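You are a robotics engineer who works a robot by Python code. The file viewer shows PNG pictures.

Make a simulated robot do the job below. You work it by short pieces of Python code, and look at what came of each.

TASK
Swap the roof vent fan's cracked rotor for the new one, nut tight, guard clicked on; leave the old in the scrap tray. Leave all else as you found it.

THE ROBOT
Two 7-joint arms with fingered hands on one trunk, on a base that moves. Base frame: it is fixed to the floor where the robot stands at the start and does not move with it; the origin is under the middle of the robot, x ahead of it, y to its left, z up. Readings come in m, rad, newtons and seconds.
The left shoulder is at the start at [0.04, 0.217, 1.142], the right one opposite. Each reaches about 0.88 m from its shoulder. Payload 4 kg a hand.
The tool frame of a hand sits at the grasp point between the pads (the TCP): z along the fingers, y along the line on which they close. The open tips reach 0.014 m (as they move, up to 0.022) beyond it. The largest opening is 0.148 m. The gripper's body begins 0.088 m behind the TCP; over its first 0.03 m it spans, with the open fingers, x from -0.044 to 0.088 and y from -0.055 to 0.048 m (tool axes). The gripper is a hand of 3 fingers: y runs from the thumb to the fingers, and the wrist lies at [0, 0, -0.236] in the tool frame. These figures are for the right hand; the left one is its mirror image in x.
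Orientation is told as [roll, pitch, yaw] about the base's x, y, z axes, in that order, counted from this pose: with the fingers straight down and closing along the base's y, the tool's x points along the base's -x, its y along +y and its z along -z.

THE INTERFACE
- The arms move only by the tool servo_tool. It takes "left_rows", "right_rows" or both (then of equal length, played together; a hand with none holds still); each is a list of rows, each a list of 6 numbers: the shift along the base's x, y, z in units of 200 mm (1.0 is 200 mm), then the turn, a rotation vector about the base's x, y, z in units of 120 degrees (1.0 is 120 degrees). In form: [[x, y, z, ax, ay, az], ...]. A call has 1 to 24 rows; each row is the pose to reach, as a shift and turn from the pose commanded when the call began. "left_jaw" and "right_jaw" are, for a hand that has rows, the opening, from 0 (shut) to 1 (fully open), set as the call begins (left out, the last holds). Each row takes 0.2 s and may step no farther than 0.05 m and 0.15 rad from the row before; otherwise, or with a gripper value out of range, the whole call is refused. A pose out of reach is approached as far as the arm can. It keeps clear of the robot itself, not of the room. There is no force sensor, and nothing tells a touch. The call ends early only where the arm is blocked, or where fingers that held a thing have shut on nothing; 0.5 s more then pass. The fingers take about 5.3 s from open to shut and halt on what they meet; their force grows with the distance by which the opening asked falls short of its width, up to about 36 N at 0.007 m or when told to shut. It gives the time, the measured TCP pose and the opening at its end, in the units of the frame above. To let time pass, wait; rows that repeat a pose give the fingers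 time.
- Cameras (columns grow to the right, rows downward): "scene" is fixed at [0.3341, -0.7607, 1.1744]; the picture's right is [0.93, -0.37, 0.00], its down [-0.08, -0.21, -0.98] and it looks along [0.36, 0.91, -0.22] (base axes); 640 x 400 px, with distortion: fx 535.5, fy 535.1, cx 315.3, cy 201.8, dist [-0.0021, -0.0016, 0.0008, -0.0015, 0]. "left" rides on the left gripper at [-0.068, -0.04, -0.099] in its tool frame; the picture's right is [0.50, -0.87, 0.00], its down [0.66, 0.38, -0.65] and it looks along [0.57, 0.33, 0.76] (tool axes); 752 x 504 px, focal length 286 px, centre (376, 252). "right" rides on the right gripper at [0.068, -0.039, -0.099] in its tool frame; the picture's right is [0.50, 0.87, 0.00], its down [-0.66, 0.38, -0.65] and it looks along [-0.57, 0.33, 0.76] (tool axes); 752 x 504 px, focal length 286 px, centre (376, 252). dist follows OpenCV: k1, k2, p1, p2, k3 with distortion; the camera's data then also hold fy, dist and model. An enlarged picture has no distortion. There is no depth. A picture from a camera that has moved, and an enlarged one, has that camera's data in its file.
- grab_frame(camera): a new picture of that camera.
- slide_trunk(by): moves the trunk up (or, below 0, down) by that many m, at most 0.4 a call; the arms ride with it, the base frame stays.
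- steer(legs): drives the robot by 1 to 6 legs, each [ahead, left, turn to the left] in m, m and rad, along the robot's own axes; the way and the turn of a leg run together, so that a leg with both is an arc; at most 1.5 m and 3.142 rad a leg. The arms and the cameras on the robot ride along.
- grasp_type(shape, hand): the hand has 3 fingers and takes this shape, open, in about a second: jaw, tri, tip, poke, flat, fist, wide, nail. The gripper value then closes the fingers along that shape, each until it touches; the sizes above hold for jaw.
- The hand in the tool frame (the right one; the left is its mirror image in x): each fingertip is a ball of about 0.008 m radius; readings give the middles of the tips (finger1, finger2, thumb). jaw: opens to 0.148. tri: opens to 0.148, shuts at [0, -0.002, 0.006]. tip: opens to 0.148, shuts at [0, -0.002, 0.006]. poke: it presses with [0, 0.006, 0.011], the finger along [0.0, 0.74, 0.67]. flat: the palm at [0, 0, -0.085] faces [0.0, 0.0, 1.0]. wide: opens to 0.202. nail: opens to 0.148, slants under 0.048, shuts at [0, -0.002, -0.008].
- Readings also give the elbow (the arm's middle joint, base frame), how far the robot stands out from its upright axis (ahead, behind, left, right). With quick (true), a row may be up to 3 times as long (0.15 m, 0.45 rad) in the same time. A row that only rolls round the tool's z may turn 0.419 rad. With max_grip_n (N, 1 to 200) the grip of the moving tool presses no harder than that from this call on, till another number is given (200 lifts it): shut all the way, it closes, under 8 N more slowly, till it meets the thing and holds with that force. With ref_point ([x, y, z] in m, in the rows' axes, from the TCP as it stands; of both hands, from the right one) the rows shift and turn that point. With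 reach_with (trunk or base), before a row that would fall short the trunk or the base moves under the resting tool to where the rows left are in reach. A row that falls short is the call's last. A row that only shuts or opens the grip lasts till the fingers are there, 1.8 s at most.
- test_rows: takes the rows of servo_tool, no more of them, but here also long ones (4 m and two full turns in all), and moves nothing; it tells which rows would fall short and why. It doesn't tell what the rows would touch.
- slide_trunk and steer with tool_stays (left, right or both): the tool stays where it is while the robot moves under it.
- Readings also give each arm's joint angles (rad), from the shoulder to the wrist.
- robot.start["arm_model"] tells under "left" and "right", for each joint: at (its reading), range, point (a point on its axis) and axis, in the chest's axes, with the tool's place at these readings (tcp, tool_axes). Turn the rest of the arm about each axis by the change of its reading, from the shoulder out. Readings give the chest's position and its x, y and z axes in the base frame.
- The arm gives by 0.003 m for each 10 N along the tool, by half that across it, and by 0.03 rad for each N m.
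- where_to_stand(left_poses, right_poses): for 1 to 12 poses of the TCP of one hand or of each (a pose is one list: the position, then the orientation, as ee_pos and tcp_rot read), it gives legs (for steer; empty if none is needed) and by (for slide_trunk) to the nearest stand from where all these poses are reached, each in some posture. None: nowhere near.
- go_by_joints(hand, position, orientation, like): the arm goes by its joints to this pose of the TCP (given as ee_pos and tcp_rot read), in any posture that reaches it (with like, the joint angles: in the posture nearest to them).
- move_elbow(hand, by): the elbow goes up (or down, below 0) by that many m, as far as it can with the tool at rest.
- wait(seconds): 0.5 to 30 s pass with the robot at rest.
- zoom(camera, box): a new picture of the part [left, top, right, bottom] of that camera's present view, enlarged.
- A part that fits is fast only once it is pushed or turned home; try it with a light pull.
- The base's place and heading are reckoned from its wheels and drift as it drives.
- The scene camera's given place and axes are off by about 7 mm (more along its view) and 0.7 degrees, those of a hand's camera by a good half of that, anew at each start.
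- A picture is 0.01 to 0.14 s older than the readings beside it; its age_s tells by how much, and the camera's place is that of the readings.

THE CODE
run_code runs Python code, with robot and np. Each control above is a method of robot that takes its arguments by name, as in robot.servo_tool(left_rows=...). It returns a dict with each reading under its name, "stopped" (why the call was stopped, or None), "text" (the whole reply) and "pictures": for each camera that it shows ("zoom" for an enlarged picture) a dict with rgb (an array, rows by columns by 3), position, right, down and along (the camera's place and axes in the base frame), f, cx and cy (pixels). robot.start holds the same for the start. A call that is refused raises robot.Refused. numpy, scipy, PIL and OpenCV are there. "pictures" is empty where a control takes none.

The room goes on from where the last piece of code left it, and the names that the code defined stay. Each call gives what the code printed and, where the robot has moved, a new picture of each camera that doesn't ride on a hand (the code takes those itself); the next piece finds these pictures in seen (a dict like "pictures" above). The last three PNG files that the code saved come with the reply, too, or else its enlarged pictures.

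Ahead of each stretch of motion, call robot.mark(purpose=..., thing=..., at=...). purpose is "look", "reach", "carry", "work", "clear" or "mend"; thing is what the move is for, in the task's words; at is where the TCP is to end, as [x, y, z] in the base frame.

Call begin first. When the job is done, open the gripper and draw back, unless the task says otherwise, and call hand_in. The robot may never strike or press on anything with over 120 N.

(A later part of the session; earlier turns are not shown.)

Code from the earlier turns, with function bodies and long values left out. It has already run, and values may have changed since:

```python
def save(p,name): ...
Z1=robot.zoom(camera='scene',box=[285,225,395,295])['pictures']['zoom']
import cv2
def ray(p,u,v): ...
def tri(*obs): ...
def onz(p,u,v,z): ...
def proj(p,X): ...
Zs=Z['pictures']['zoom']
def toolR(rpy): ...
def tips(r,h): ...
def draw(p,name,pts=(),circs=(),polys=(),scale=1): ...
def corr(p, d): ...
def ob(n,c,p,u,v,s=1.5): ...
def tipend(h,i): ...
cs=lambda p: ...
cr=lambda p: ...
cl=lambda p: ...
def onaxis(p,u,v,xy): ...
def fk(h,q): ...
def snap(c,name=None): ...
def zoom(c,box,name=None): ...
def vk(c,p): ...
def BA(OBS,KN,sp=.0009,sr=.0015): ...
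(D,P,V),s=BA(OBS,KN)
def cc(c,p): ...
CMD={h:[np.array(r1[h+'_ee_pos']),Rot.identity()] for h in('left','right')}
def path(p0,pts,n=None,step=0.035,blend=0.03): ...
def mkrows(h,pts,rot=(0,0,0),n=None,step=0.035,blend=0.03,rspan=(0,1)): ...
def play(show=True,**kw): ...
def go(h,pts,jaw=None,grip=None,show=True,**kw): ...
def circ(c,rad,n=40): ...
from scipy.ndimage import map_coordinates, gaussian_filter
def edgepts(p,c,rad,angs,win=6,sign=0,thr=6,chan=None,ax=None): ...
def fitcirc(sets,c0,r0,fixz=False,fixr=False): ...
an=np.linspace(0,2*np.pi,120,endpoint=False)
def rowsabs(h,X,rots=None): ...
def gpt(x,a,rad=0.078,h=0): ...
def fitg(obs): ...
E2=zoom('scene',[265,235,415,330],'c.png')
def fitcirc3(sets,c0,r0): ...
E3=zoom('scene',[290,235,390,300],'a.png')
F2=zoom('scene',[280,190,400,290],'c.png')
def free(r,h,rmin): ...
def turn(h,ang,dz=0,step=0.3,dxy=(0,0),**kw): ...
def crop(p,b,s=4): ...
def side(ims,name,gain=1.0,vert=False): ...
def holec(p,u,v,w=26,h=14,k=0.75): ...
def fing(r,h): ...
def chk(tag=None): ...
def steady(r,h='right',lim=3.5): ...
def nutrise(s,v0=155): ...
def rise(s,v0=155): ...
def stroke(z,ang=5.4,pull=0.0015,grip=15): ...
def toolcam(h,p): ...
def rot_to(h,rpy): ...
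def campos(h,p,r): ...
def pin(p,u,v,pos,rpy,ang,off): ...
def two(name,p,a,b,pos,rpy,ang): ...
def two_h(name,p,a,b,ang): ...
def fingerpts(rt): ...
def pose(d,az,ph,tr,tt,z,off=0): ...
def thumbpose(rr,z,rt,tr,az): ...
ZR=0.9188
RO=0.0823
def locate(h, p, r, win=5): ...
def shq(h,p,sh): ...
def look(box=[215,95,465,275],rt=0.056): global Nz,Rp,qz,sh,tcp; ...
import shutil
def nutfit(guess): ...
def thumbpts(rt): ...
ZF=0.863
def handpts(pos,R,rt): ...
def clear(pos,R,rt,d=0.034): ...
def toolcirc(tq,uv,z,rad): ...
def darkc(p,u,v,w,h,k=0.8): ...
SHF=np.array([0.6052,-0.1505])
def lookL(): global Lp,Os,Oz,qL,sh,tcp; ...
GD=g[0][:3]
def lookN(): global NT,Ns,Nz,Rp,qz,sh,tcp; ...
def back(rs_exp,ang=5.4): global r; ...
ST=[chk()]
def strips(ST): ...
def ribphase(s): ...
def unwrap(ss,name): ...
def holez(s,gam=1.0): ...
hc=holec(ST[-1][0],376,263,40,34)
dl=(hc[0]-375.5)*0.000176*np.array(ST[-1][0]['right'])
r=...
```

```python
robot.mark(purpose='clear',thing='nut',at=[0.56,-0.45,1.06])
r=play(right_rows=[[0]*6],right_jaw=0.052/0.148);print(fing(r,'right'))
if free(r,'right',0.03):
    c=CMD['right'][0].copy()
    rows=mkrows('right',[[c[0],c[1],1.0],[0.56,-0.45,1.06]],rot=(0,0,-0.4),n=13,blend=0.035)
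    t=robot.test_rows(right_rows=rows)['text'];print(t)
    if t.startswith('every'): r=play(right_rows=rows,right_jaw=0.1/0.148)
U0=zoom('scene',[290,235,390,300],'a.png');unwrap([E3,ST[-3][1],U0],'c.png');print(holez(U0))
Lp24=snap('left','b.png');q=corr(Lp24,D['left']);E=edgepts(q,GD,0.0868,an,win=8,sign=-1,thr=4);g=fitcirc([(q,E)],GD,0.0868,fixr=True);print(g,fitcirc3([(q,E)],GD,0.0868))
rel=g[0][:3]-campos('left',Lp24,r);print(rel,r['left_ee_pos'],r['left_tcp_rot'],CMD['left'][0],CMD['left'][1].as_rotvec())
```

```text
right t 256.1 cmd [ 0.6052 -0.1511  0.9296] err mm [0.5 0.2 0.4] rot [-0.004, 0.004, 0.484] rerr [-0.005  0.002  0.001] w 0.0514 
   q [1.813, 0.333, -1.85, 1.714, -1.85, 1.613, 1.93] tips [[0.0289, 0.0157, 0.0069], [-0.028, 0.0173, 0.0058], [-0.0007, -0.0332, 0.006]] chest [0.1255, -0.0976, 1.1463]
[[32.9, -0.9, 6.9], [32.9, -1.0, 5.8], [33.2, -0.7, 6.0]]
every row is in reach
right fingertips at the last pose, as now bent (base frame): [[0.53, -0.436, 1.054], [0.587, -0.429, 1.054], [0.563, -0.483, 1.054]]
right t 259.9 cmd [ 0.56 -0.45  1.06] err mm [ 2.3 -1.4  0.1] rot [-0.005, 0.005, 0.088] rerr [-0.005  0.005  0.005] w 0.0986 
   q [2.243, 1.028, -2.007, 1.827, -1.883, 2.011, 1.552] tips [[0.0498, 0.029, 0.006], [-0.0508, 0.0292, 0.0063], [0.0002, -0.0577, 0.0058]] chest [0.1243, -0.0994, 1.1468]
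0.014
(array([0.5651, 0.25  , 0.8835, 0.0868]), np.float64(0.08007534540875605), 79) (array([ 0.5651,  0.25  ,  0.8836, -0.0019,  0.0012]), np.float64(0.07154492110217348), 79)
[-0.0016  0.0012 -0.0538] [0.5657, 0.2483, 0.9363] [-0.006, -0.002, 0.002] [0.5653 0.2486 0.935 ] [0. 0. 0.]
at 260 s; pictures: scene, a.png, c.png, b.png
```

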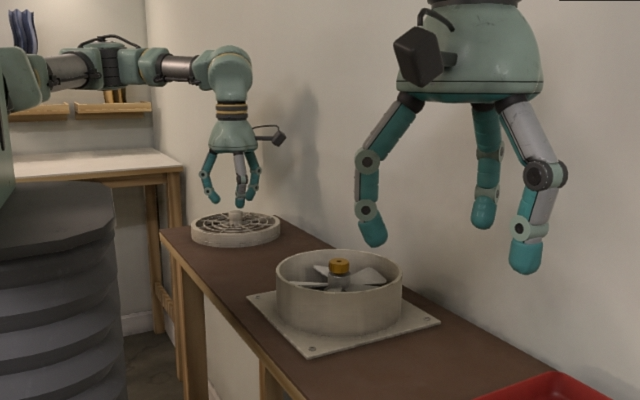

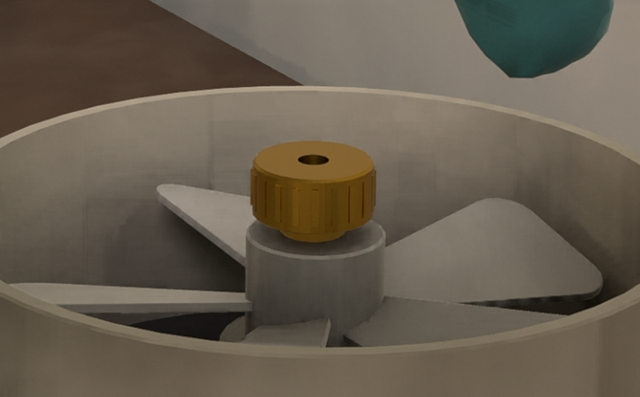

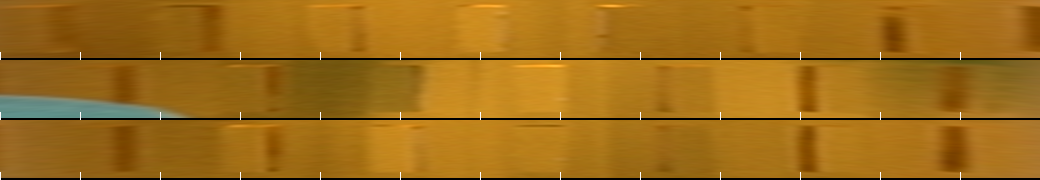

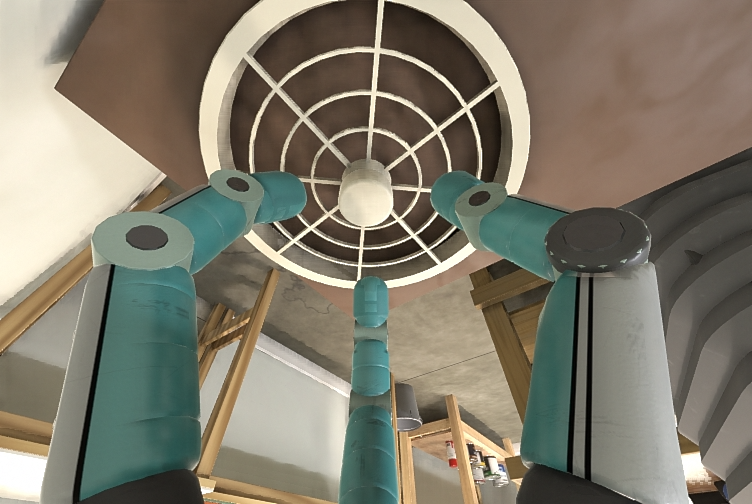

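```python
robot.mark(purpose='reach',thing='guard',at=[0.565,0.25,0.901])
r=go('left',[[0.5646,0.2498,0.8998]],n=8);print(fing(r,'left'))
V1=zoom('left',[250,110,500,330],'a.png')
if free(r,'left',0.034):
    r=play(left_rows=[[0]*6],left_jaw=0.013/0.148,max_grip_n=20);print(fing(r,'left'))
Lp25=snap('left','b.png');r25=r;zoom('scene',[170,180,300,260],'c.png')
def guardfit(p,r,c0,sh=np.zeros(3)):
    q=shq('left',p,sh);E=edgepts(q,c0,0.0868,an,win=7,sign=-1,thr=4);x=fitcirc3([(q,E)],c0,0.0868);print('   guard',x,'rel',x[0][:3]-campos('left',p,r)-sh);return x[0]
g25=guardfit(Lp25,r,GD)
```

```text
left t 262.3 cmd [0.5646 0.2498 0.8998] err mm [-0.8 -1.2  1.5] rot [-0.006, -0.002, 0.002] rerr [-0.006 -0.002  0.002] w 0.0579 
   q [1.735, 1.108, -1.813, 1.936, -2.073, 1.742, -1.288] tips [[-0.0313, 0.0192, 0.0061], [0.0323, 0.0191, 0.0055], [-0.0008, -0.0375, 0.0064]] chest [0.1243, -0.0994, 1.1468]
[[36.7, 1.0, 6.1], [37.5, -0.4, 5.5], [37.5, 0.8, 6.4]]
left t 263.6 cmd [0.5646 0.2498 0.8998] err mm [-0.8 -1.   1.2] rot [-0.006, -0.002, 0.002] rerr [-0.006 -0.002  0.002] w 0.0264 
   q [1.733, 1.11, -1.813, 1.936, -2.073, 1.742, -1.288] tips [[-0.0159, 0.0091, 0.0048], [0.0159, 0.0082, 0.0054], [0.0004, -0.0199, 0.0052]] chest [0.1244, -0.0993, 1.1468]
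[[18.3, -0.1, 4.8], [17.9, 0.8, 5.4], [19.9, -0.4, 5.2]]
   guard (array([ 0.5621,  0.2502,  0.8838,  0.0119, -0.0018]), np.float64(0.10977479577452265), 61) rel [-0.0024 -0.0016 -0.0169]
at 264 s; pictures: scene, a.png, b.png, c.png
```

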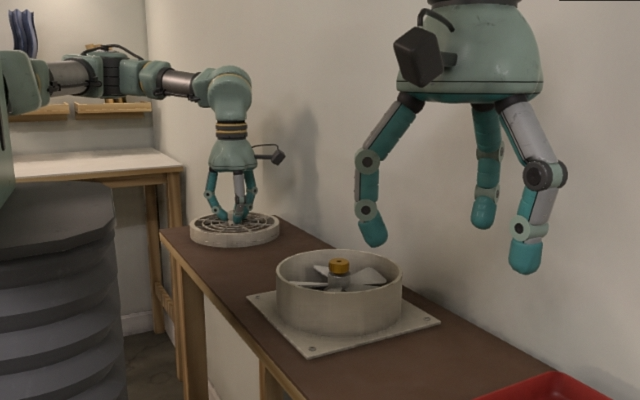

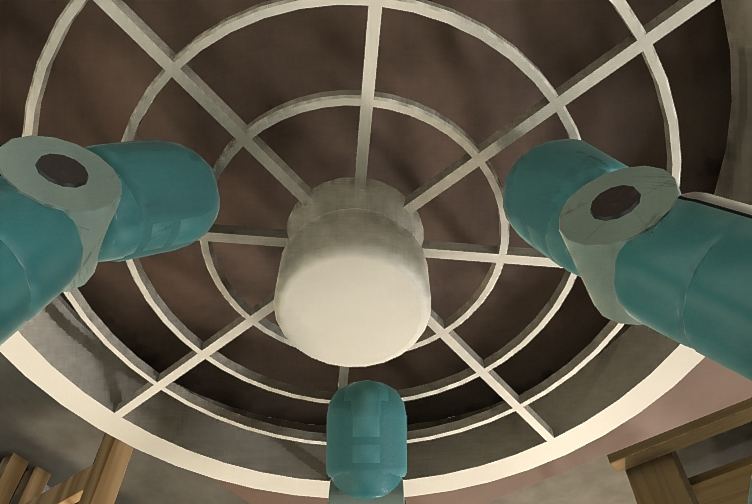

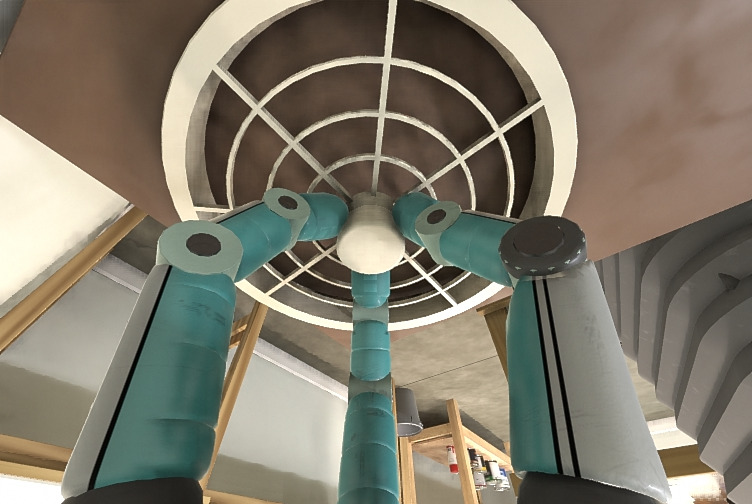

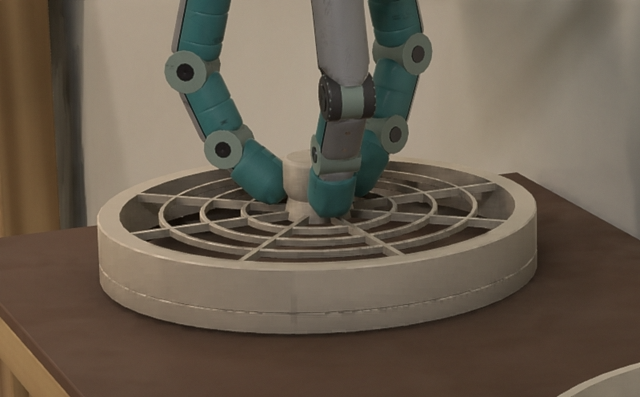

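```python
robot.mark(purpose='carry',thing='guard',at=[0.606,-0.151,0.952])
c=CMD['left'][0].copy()
rows=mkrows('left',[[c[0],c[1],1.0],[0.606,-0.1518,1.0],[0.606,-0.1518,0.966]],rot=(0,0,-0.06),n=23,blend=0.04,rspan=(0.2,0.8))
t=robot.test_rows(left_rows=rows)['text'];print(t)
if t.startswith('every'): r=play(left_rows=rows);print(fing(r,'left'))
def lookG():
    global Lp,Gs,gx
    Lp=snap('left');gx=guardfit(Lp,r,campos('left',Lp,r)+[-.002,-.001,-.017]);Gs=zoom('scene',[260,215,420,320]);q=corr(Lp,D['left'])
    draw(q,'a.png',[np.r_[SHF,0.9285],gx[:3]],polys=[circ(np.r_[SHF,ZR],RO),circ(np.r_[SHF,0.9285],.013),circ(np.r_[SHF,ZF],.0787)],scale=1.8);draw(cs(Gs),'b.png',scale=2)
lookG()
```

```text
every row is in reach
left fingertips at the last pose, as now bent (base frame): [[0.622, -0.143, 0.962], [0.59, -0.141, 0.962], [0.604, -0.171, 0.962]]
left t 269.7 cmd [ 0.606  -0.1518  0.966 ] err mm [-0.2  1.9  1. ] rot [-0.011, -0.002, -0.054] rerr [-0.011 -0.001  0.006] w 0.027 
   q [1.747, 0.094, -1.635, 1.492, -1.981, 1.85, -0.82] tips [[-0.0159, 0.0091, 0.0048], [0.016, 0.0076, 0.0053], [0.0004, -0.0199, 0.0052]] chest [0.1249, -0.1012, 1.1457]
[[18.3, -0.1, 4.8], [17.7, 1.4, 5.3], [19.9, -0.4, 5.2]]
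   guard (array([ 0.6046, -0.1506,  0.9507,  0.0093, -0.0027]), np.float64(0.07653270948874968), 80) rel [-0.0026 -0.0014 -0.0166]
at 270 s; pictures: scene, a.png, b.png
```

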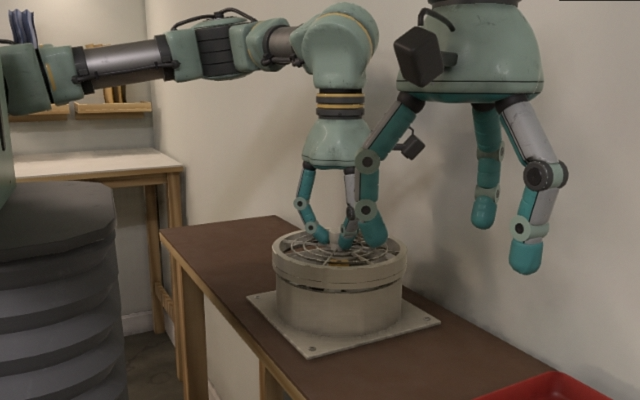

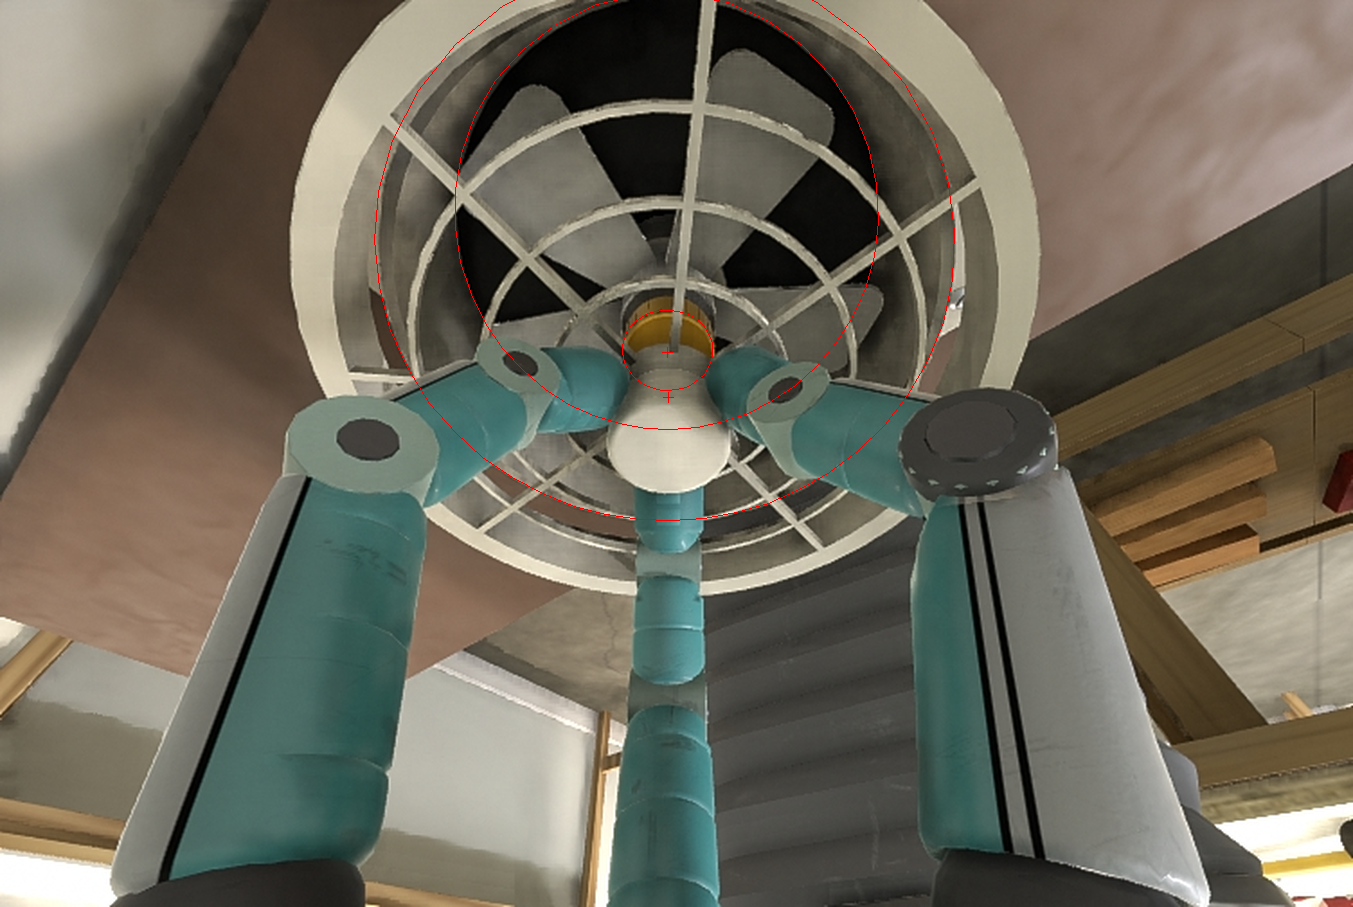

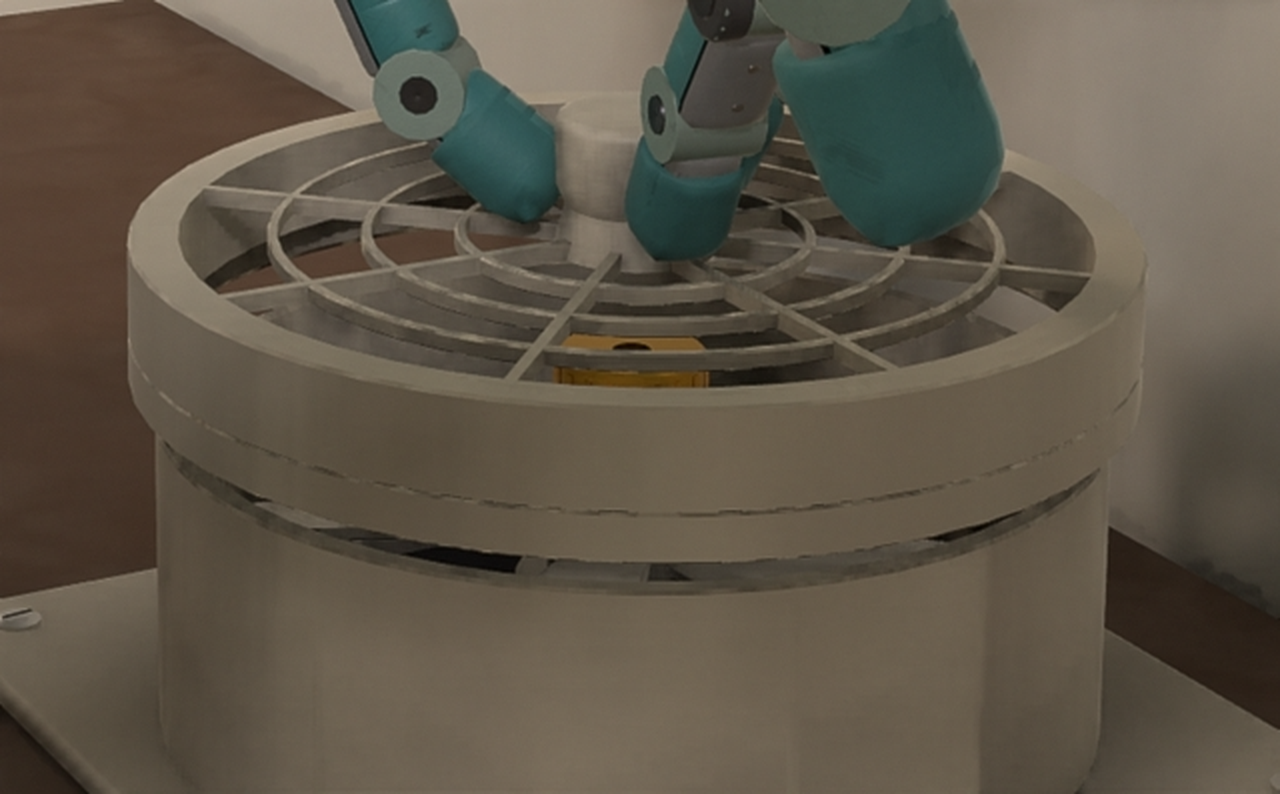

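```python
r=go('left',[CMD['left'][0]+[0,-0.0001,-0.011]],rot=(-0.002,-0.008,0),n=6);lookG();shutil.copy('b.png','c.png')
if gx[2]<0.9415 and np.abs(gx[3:]).max()<0.025:
    robot.mark(purpose='work',thing='guard',at=[0.606,-0.151,0.951])
    r=go('left',[CMD['left'][0]+[0,0,-0.0105]],n=7);lookG()
print(fing(r,'left'))
```

```text
left t 271.4 cmd [ 0.606  -0.1519  0.955 ] err mm [ 0.4 -0.1  0.9] rot [0.0, -0.008, -0.056] rerr [0.002 0.    0.004] w 0.0266 
   q [1.733, 0.091, -1.646, 1.501, -1.997, 1.836, -0.803] tips [[-0.0159, 0.008, 0.005], [0.016, 0.0076, 0.0053], [0.0004, -0.0199, 0.0052]] chest [0.125, -0.1012, 1.1457]
   guard (array([ 0.606 , -0.1517,  0.9397, -0.0002, -0.0137]), np.float64(0.07607431881572618), 80) rel [-0.0023 -0.0021 -0.017 ]
left t 272.9 cmd [ 0.606  -0.1519  0.9445] err mm [-0.5  1.9  7.7] rot [-0.003, -0.013, -0.053] rerr [-0.002 -0.005  0.007] w 0.0266 
   q [1.723, 0.091, -1.649, 1.504, -2.005, 1.826, -0.792] tips [[-0.0159, 0.008, 0.005], [0.0153, 0.0091, 0.0044], [0.0011, -0.0186, 0.005]] chest [0.1235, -0.1007, 1.1464]
   guard (array([ 0.6051, -0.1495,  0.9359,  0.0006,  0.0011]), np.float64(0.08662135107496277), 80) rel [-0.0021 -0.0014 -0.0162]
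[[17.8, -1.0, 5.0], [17.8, -0.2, 4.4], [18.6, -1.1, 5.0]]
at 273 s; pictures: scene, c.png, a.png, b.png
```

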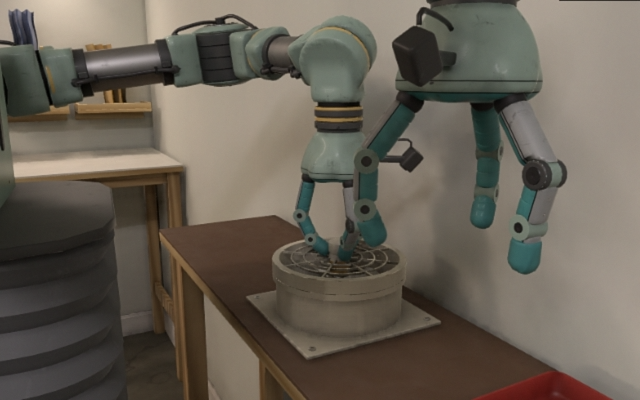

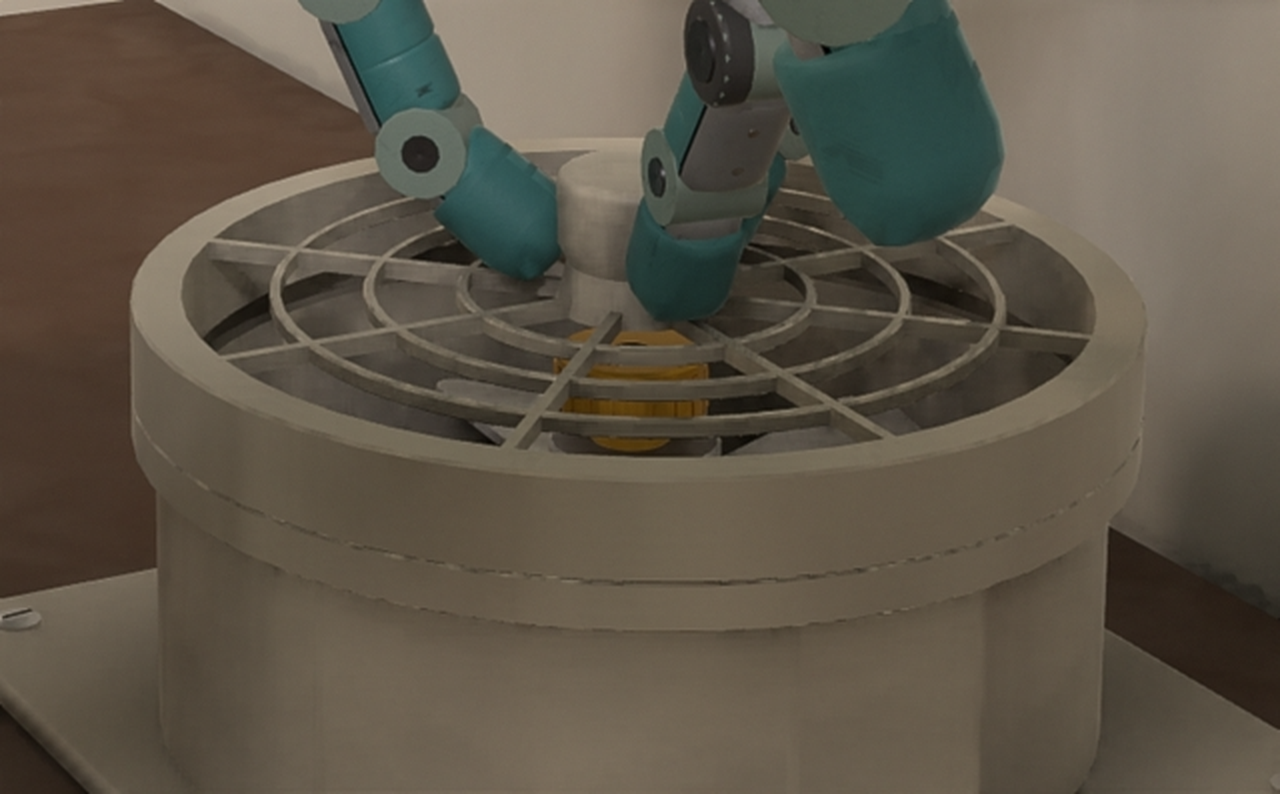

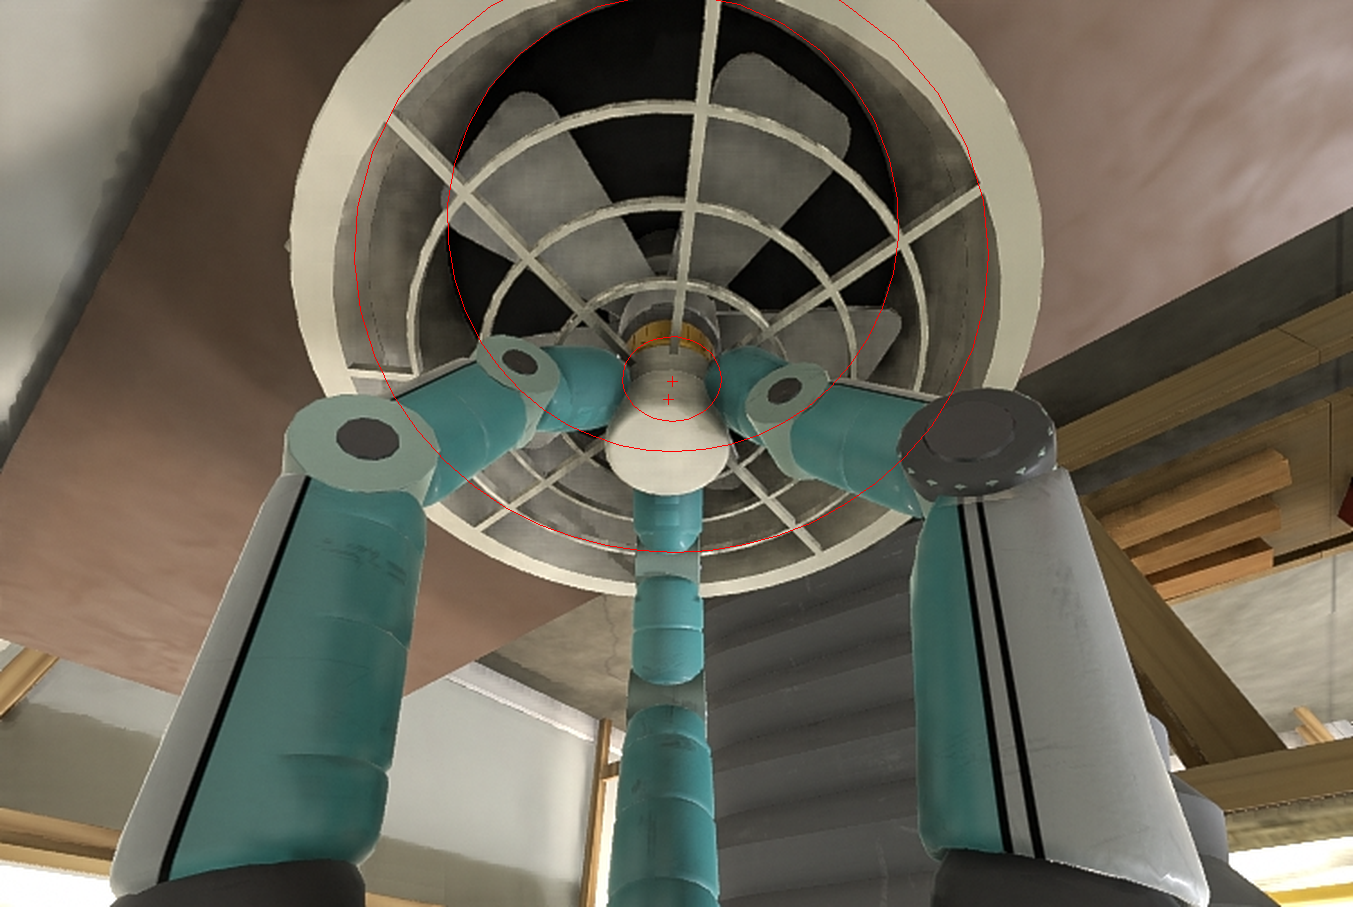

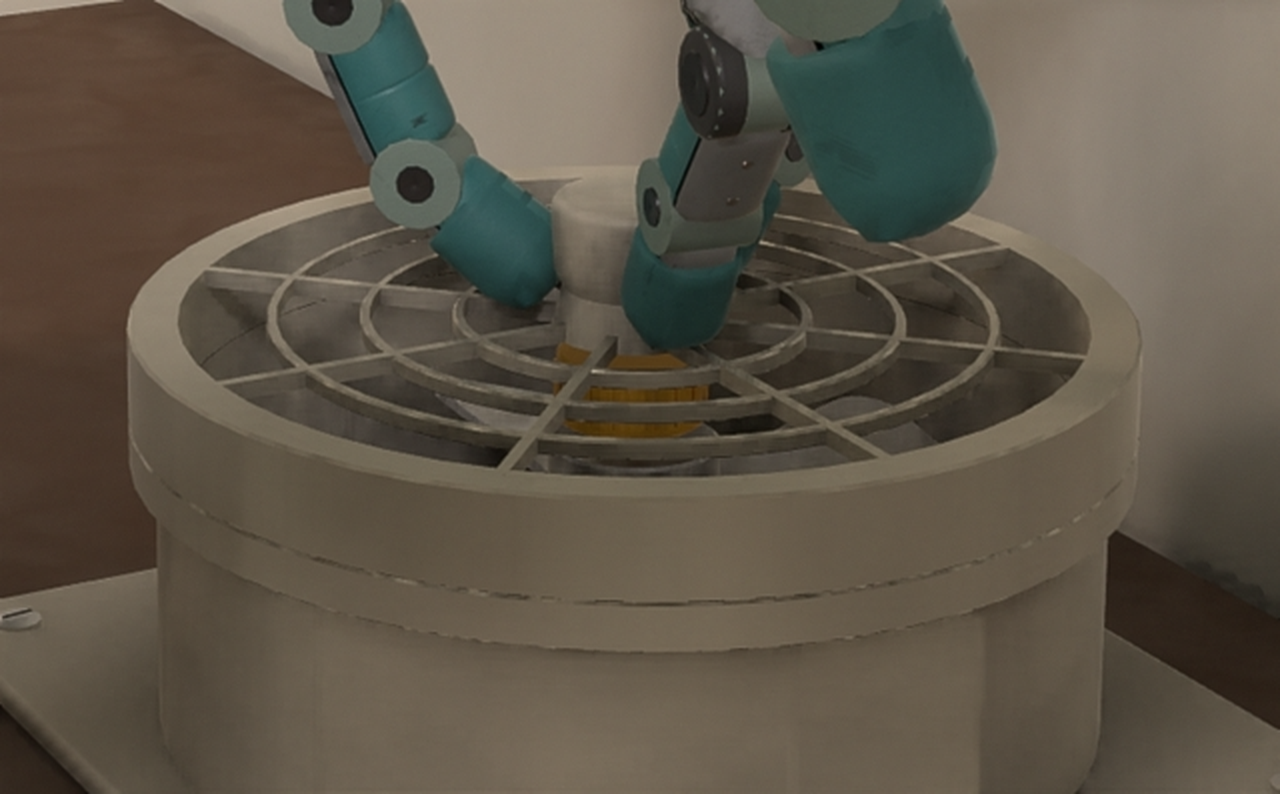

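```python
def gshift():
    a=zoom('scene',[285,225,395,295]);bb=zoom('scene',[200,200,460,370]);out=[]
    for ref,cur,(x0,y0,x1,y1) in [(Z1,a,(20,150,200,290)),(Z1,a,(420,180,620,300)),(Zs,bb,(200,195,480,245))]:
        A=cv2.GaussianBlur(np.asarray(ref['rgb']).astype(np.float32).mean(2),(0,0),1)[y0:y1,x0:x1];B=cv2.GaussianBlur(np.asarray(cur['rgb']).astype(np.float32).mean(2),(0,0),1)[y0:y1,x0:x1]
        A=A-cv2.GaussianBlur(A,(0,0),6);B=B-cv2.GaussianBlur(B,(0,0),6)
        m=cv2.matchTemplate(B,A[12:-12,12:-12],cv2.TM_CCOEFF_NORMED);m2=cv2.resize(m,None,fx=10,fy=10,interpolation=cv2.INTER_CUBIC);j,i=np.unravel_index(m2.argmax(),m2.shape)
        s_=0.68/ref['f']*1000;out.append((round(((i+.5)/10-.5-12)*s_,2),round(-((j+.5)/10-.5-12)*s_,2),round(float(m.max()),2)))
    print('   guard vs first (right, up) mm',out);return a,bb
a,bb=gshift();side([Zs['rgb'],bb['rgb']],'c.png',1.4)
c=CMD['left'][0].copy()
r=go('left',[[c[0],c[1],0.9545]],n=6);lookG();a,bb=gshift();print(fing(r,'left'))
```

```text
guard vs first (right, up) mm [(np.float64(-0.1), np.float64(0.06), 0.92), (np.float64(-0.08), np.float64(-0.03), 0.9), (np.float64(-0.19), np.float64(-0.14), 0.84)]
left t 274.2 cmd [ 0.606  -0.1519  0.9545] err mm [ 0.8  1.4 -2.5] rot [0.0, -0.007, -0.055] rerr [0.002 0.001 0.005] w 0.0265 
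   q [1.728, 0.091, -1.651, 1.504, -1.998, 1.829, -0.796] tips [[-0.0159, 0.008, 0.005], [0.0153, 0.0091, 0.0044], [0.0002, -0.0205, 0.0053]] chest [0.1246, -0.1013, 1.1458]
   guard (array([ 0.6044, -0.1498,  0.9352,  0.0008,  0.0027]), np.float64(0.07347649566093878), 80) rel [-0.0024 -0.0019 -0.0171]
   guard vs first (right, up) mm [(np.float64(-0.1), np.float64(0.06), 0.92), (np.float64(-0.08), np.float64(-0.03), 0.9), (np.float64(-0.08), np.float64(-0.08), 0.84)]
[[17.8, -1.0, 5.0], [17.8, -0.2, 4.4], [20.5, -0.2, 5.3]]
at 274 s; pictures: scene, c.png, a.png, b.png
```

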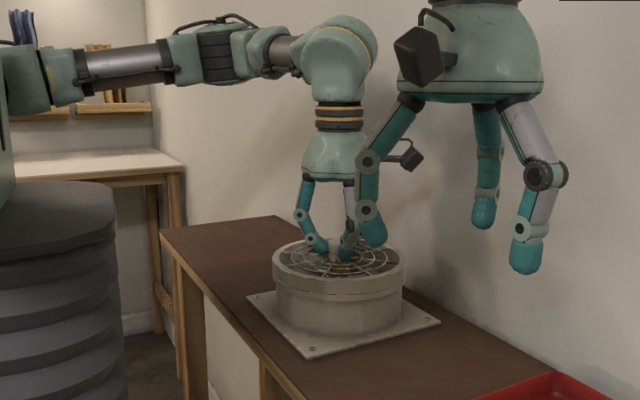

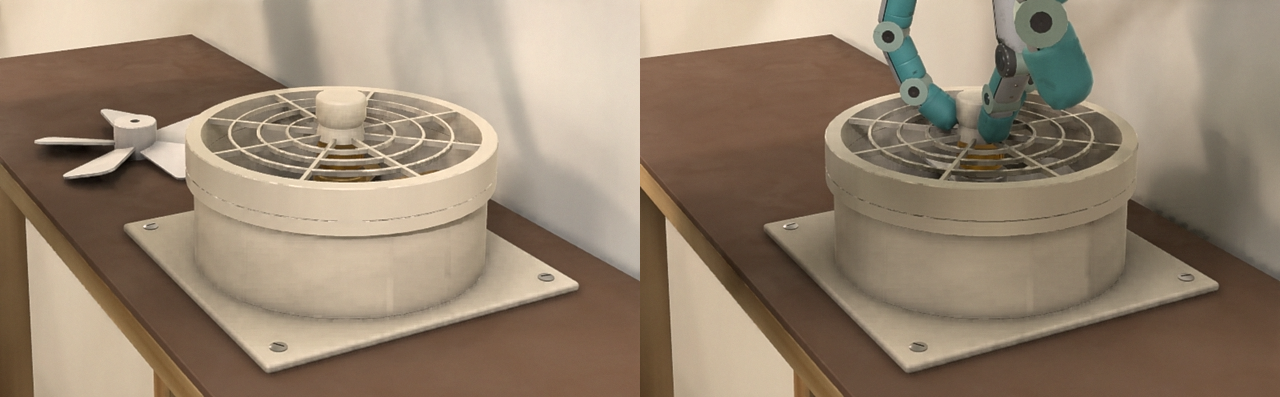

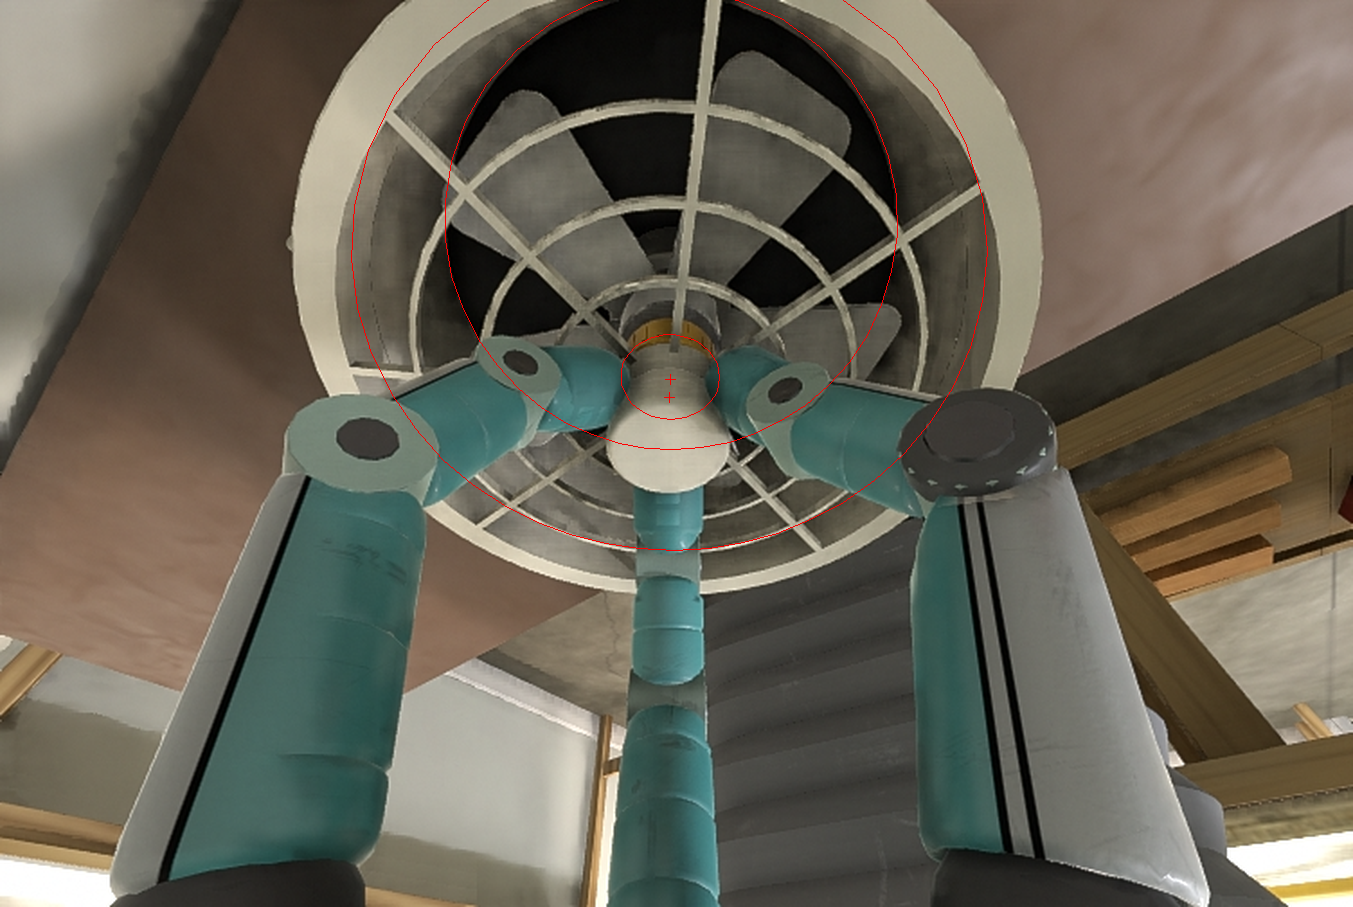

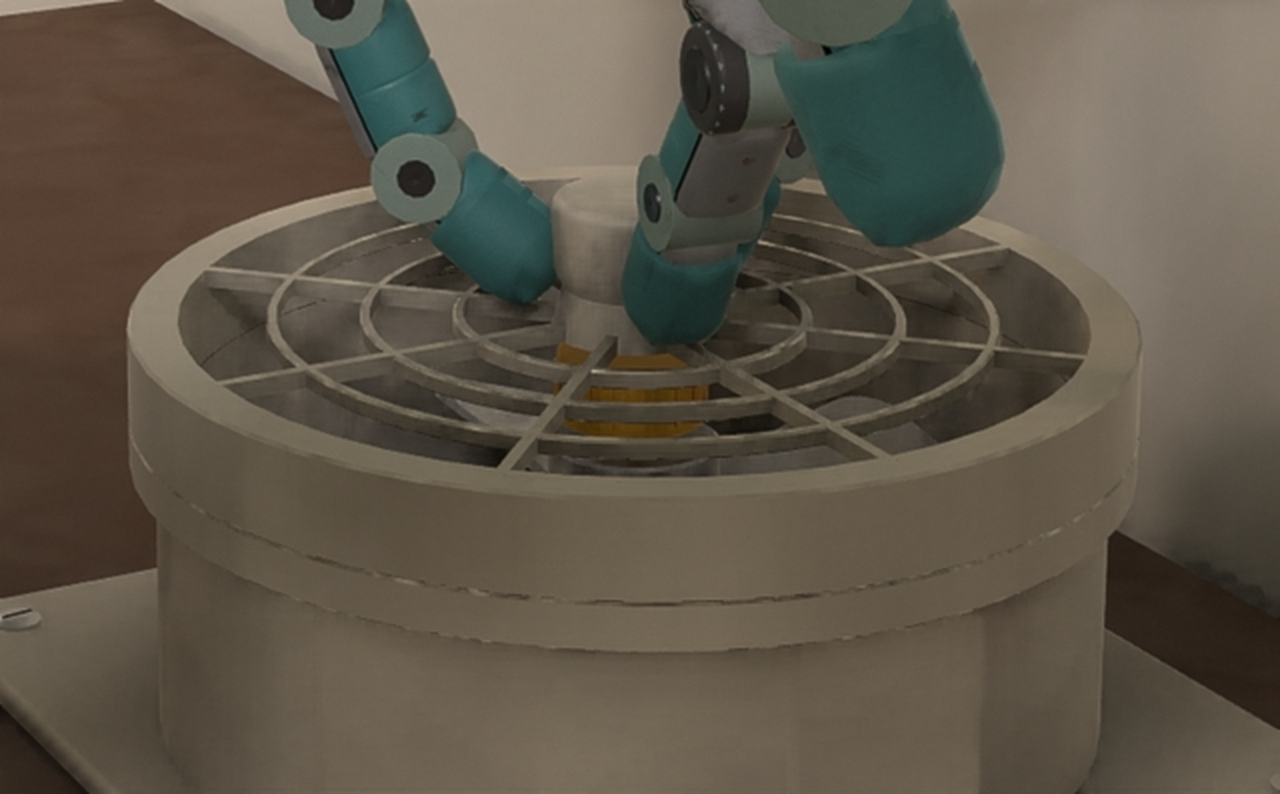

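```python
r=go('left',[[c[0],c[1],0.956]],n=2);lookG();a,bb=gshift();print(fing(r,'left'),campos('left',Lp,r))
```

```text
left t 274.8 cmd [ 0.606  -0.1519  0.956 ] err mm [-1.1 -0.8  1.1] rot [-0.002, -0.01, -0.054] rerr [-0.001 -0.002  0.006] w 0.0262 
   q [1.735, 0.089, -1.648, 1.503, -1.995, 1.833, -0.798] tips [[-0.0159, 0.008, 0.005], [0.0152, 0.0073, 0.0052], [0.0002, -0.0205, 0.0053]] chest [0.1241, -0.1018, 1.1459]
   guard (array([ 0.6037, -0.1524,  0.94  , -0.0099, -0.019 ]), np.float64(0.06387152943850699), 80) rel [-0.0024 -0.0018 -0.0169]
   guard vs first (right, up) mm [(np.float64(0.71), np.float64(2.77), 0.4), (np.float64(-1.45), np.float64(2.77), 0.42), (np.float64(-0.25), np.float64(2.75), 0.83)]
[[17.8, -1.0, 5.0], [16.8, 1.3, 5.2], [20.5, -0.2, 5.3]] [ 0.6061 -0.1506  0.9569]
at 275 s; pictures: scene, a.png, b.png
```

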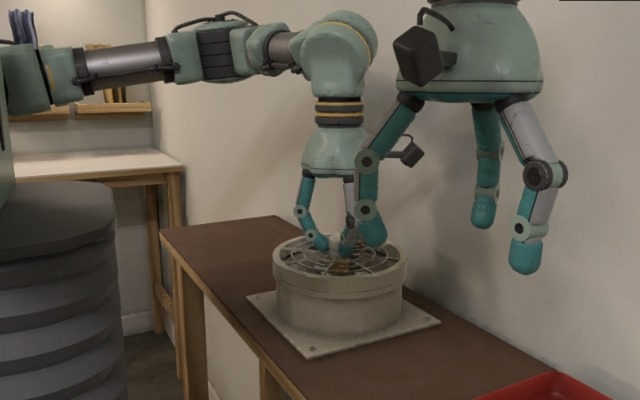

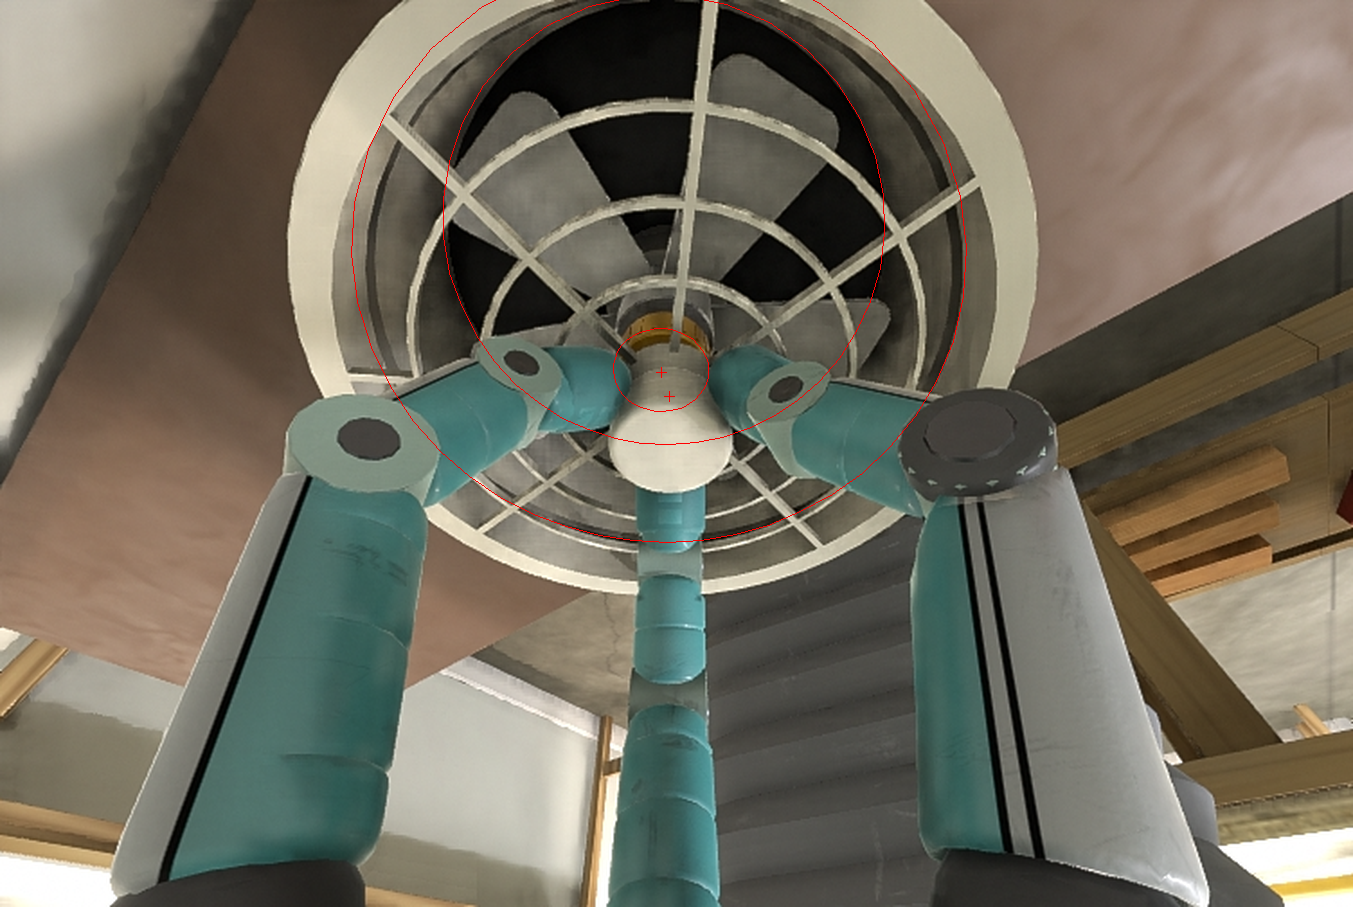

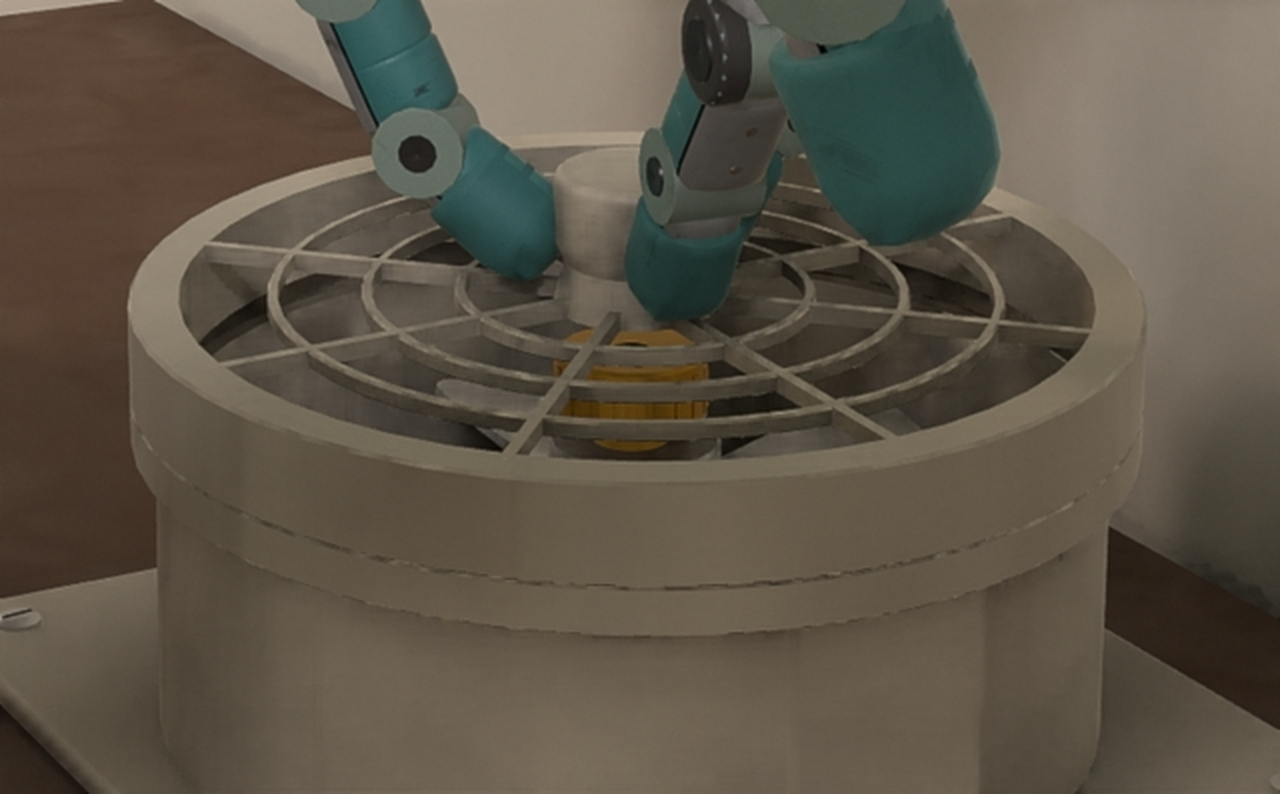

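```python
robot.mark(purpose='mend',thing='guard',at=[0.606,-0.151,0.951])
r=go('left',[[0.6061,-0.1513,0.971]],n=4);lookG()
tilt=np.array([gx[4],-gx[3],0])*0.7;print(tilt)
r=go('left',[[0.6061,-0.1513,0.955]],rot=tilt,n=7);lookG();shutil.copy('b.png','c.png')
if gx[2]<0.9415 and np.abs(gx[3:]).max()<0.025:
    robot.mark(purpose='work',thing='guard',at=[0.606,-0.151,0.951])
    r=go('left',[[0.6061,-0.1513,0.944]],n=7);lookG();gshift()
    if gx[2]<0.937:
        r=go('left',[[0.6061,-0.1513,0.9532]],n=6);lookG();gshift();print(campos('left',Lp,r))
print(fing(r,'left'))
```

```text
left t 276.1 cmd [ 0.6061 -0.1513  0.971 ] err mm [-0.7  1.2  1. ] rot [-0.002, -0.01, -0.054] rerr [-0.001 -0.002  0.006] w 0.0262 
   q [1.763, 0.091, -1.639, 1.501, -1.977, 1.852, -0.81] tips [[-0.0159, 0.008, 0.005], [0.0152, 0.0073, 0.0052], [0.0002, -0.0205, 0.0053]] chest [0.1244, -0.1017, 1.1459]
   guard (array([ 0.6036, -0.1517,  0.9557, -0.0134, -0.0146]), np.float64(0.0900178834015164), 81) rel [-0.0023 -0.0018 -0.017 ]
[-0.0102  0.0094  0.    ]
left t 277.9 cmd [ 0.6061 -0.1513  0.955 ] err mm [-1.3  1.2  1.2] rot [-0.015, -0.003, -0.051] rerr [-0.003 -0.004  0.009] w 0.0259 
   q [1.73, 0.099, -1.642, 1.506, -1.984, 1.824, -0.799] tips [[-0.0159, 0.008, 0.005], [0.0152, 0.0073, 0.0052], [0.0002, -0.0205, 0.0053]] chest [0.1244, -0.1017, 1.1459]
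   guard (array([ 0.6052, -0.1511,  0.9393, -0.0036, -0.0022]), np.float64(0.09238398286082194), 79) rel [-0.0027 -0.0021 -0.0168]
left t 279.6 cmd [ 0.6061 -0.1513  0.944 ] err mm [-0.7  0.5  7.3] rot [-0.018, -0.006, -0.052] rerr [-0.006 -0.006  0.008] w 0.0264 
   q [1.707, 0.103, -1.628, 1.508, -2.018, 1.834, -0.801] tips [[-0.0159, 0.008, 0.005], [0.0152, 0.0073, 0.0052], [0.0002, -0.0205, 0.0053]] chest [0.1231, -0.1011, 1.1455]
   guard (array([ 0.6054, -0.1503,  0.9351,  0.001 ,  0.0015]), np.float64(0.0668651520204927), 80) rel [-0.0023 -0.0019 -0.0163]
   guard vs first (right, up) mm [(np.float64(0.03), np.float64(-0.08), 0.91), (np.float64(0.26), np.float64(0.12), 0.87), (np.float64(-0.08), np.float64(-0.08), 0.83)]
left t 281.1 cmd [ 0.6061 -0.1513  0.9532] err mm [-0.7  1.6 -1.8] rot [-0.014, -0.002, -0.051] rerr [-0.002 -0.003  0.009] w 0.0265 
   q [1.712, 0.101, -1.63, 1.508, -2.011, 1.84, -0.803] tips [[-0.0159, 0.008, 0.005], [0.0152, 0.0073, 0.0052], [0.0002, -0.0205, 0.0053]] chest [0.1262, -0.1007, 1.1465]
   guard (array([ 0.6055, -0.1507,  0.9364,  0.004 ,  0.0029]), np.float64(0.07695630410732568), 79) rel [-0.0026 -0.0019 -0.017 ]
   guard vs first (right, up) mm [(np.float64(0.03), np.float64(-0.08), 0.91), (np.float64(0.21), np.float64(0.12), 0.88), (np.float64(-0.14), np.float64(-0.08), 0.83)]
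[ 0.6081 -0.1488  0.9534]
[[17.8, -1.0, 5.0], [16.8, 1.3, 5.2], [20.5, -0.2, 5.3]]
at 281 s; pictures: scene, c.png, a.png, b.png
```

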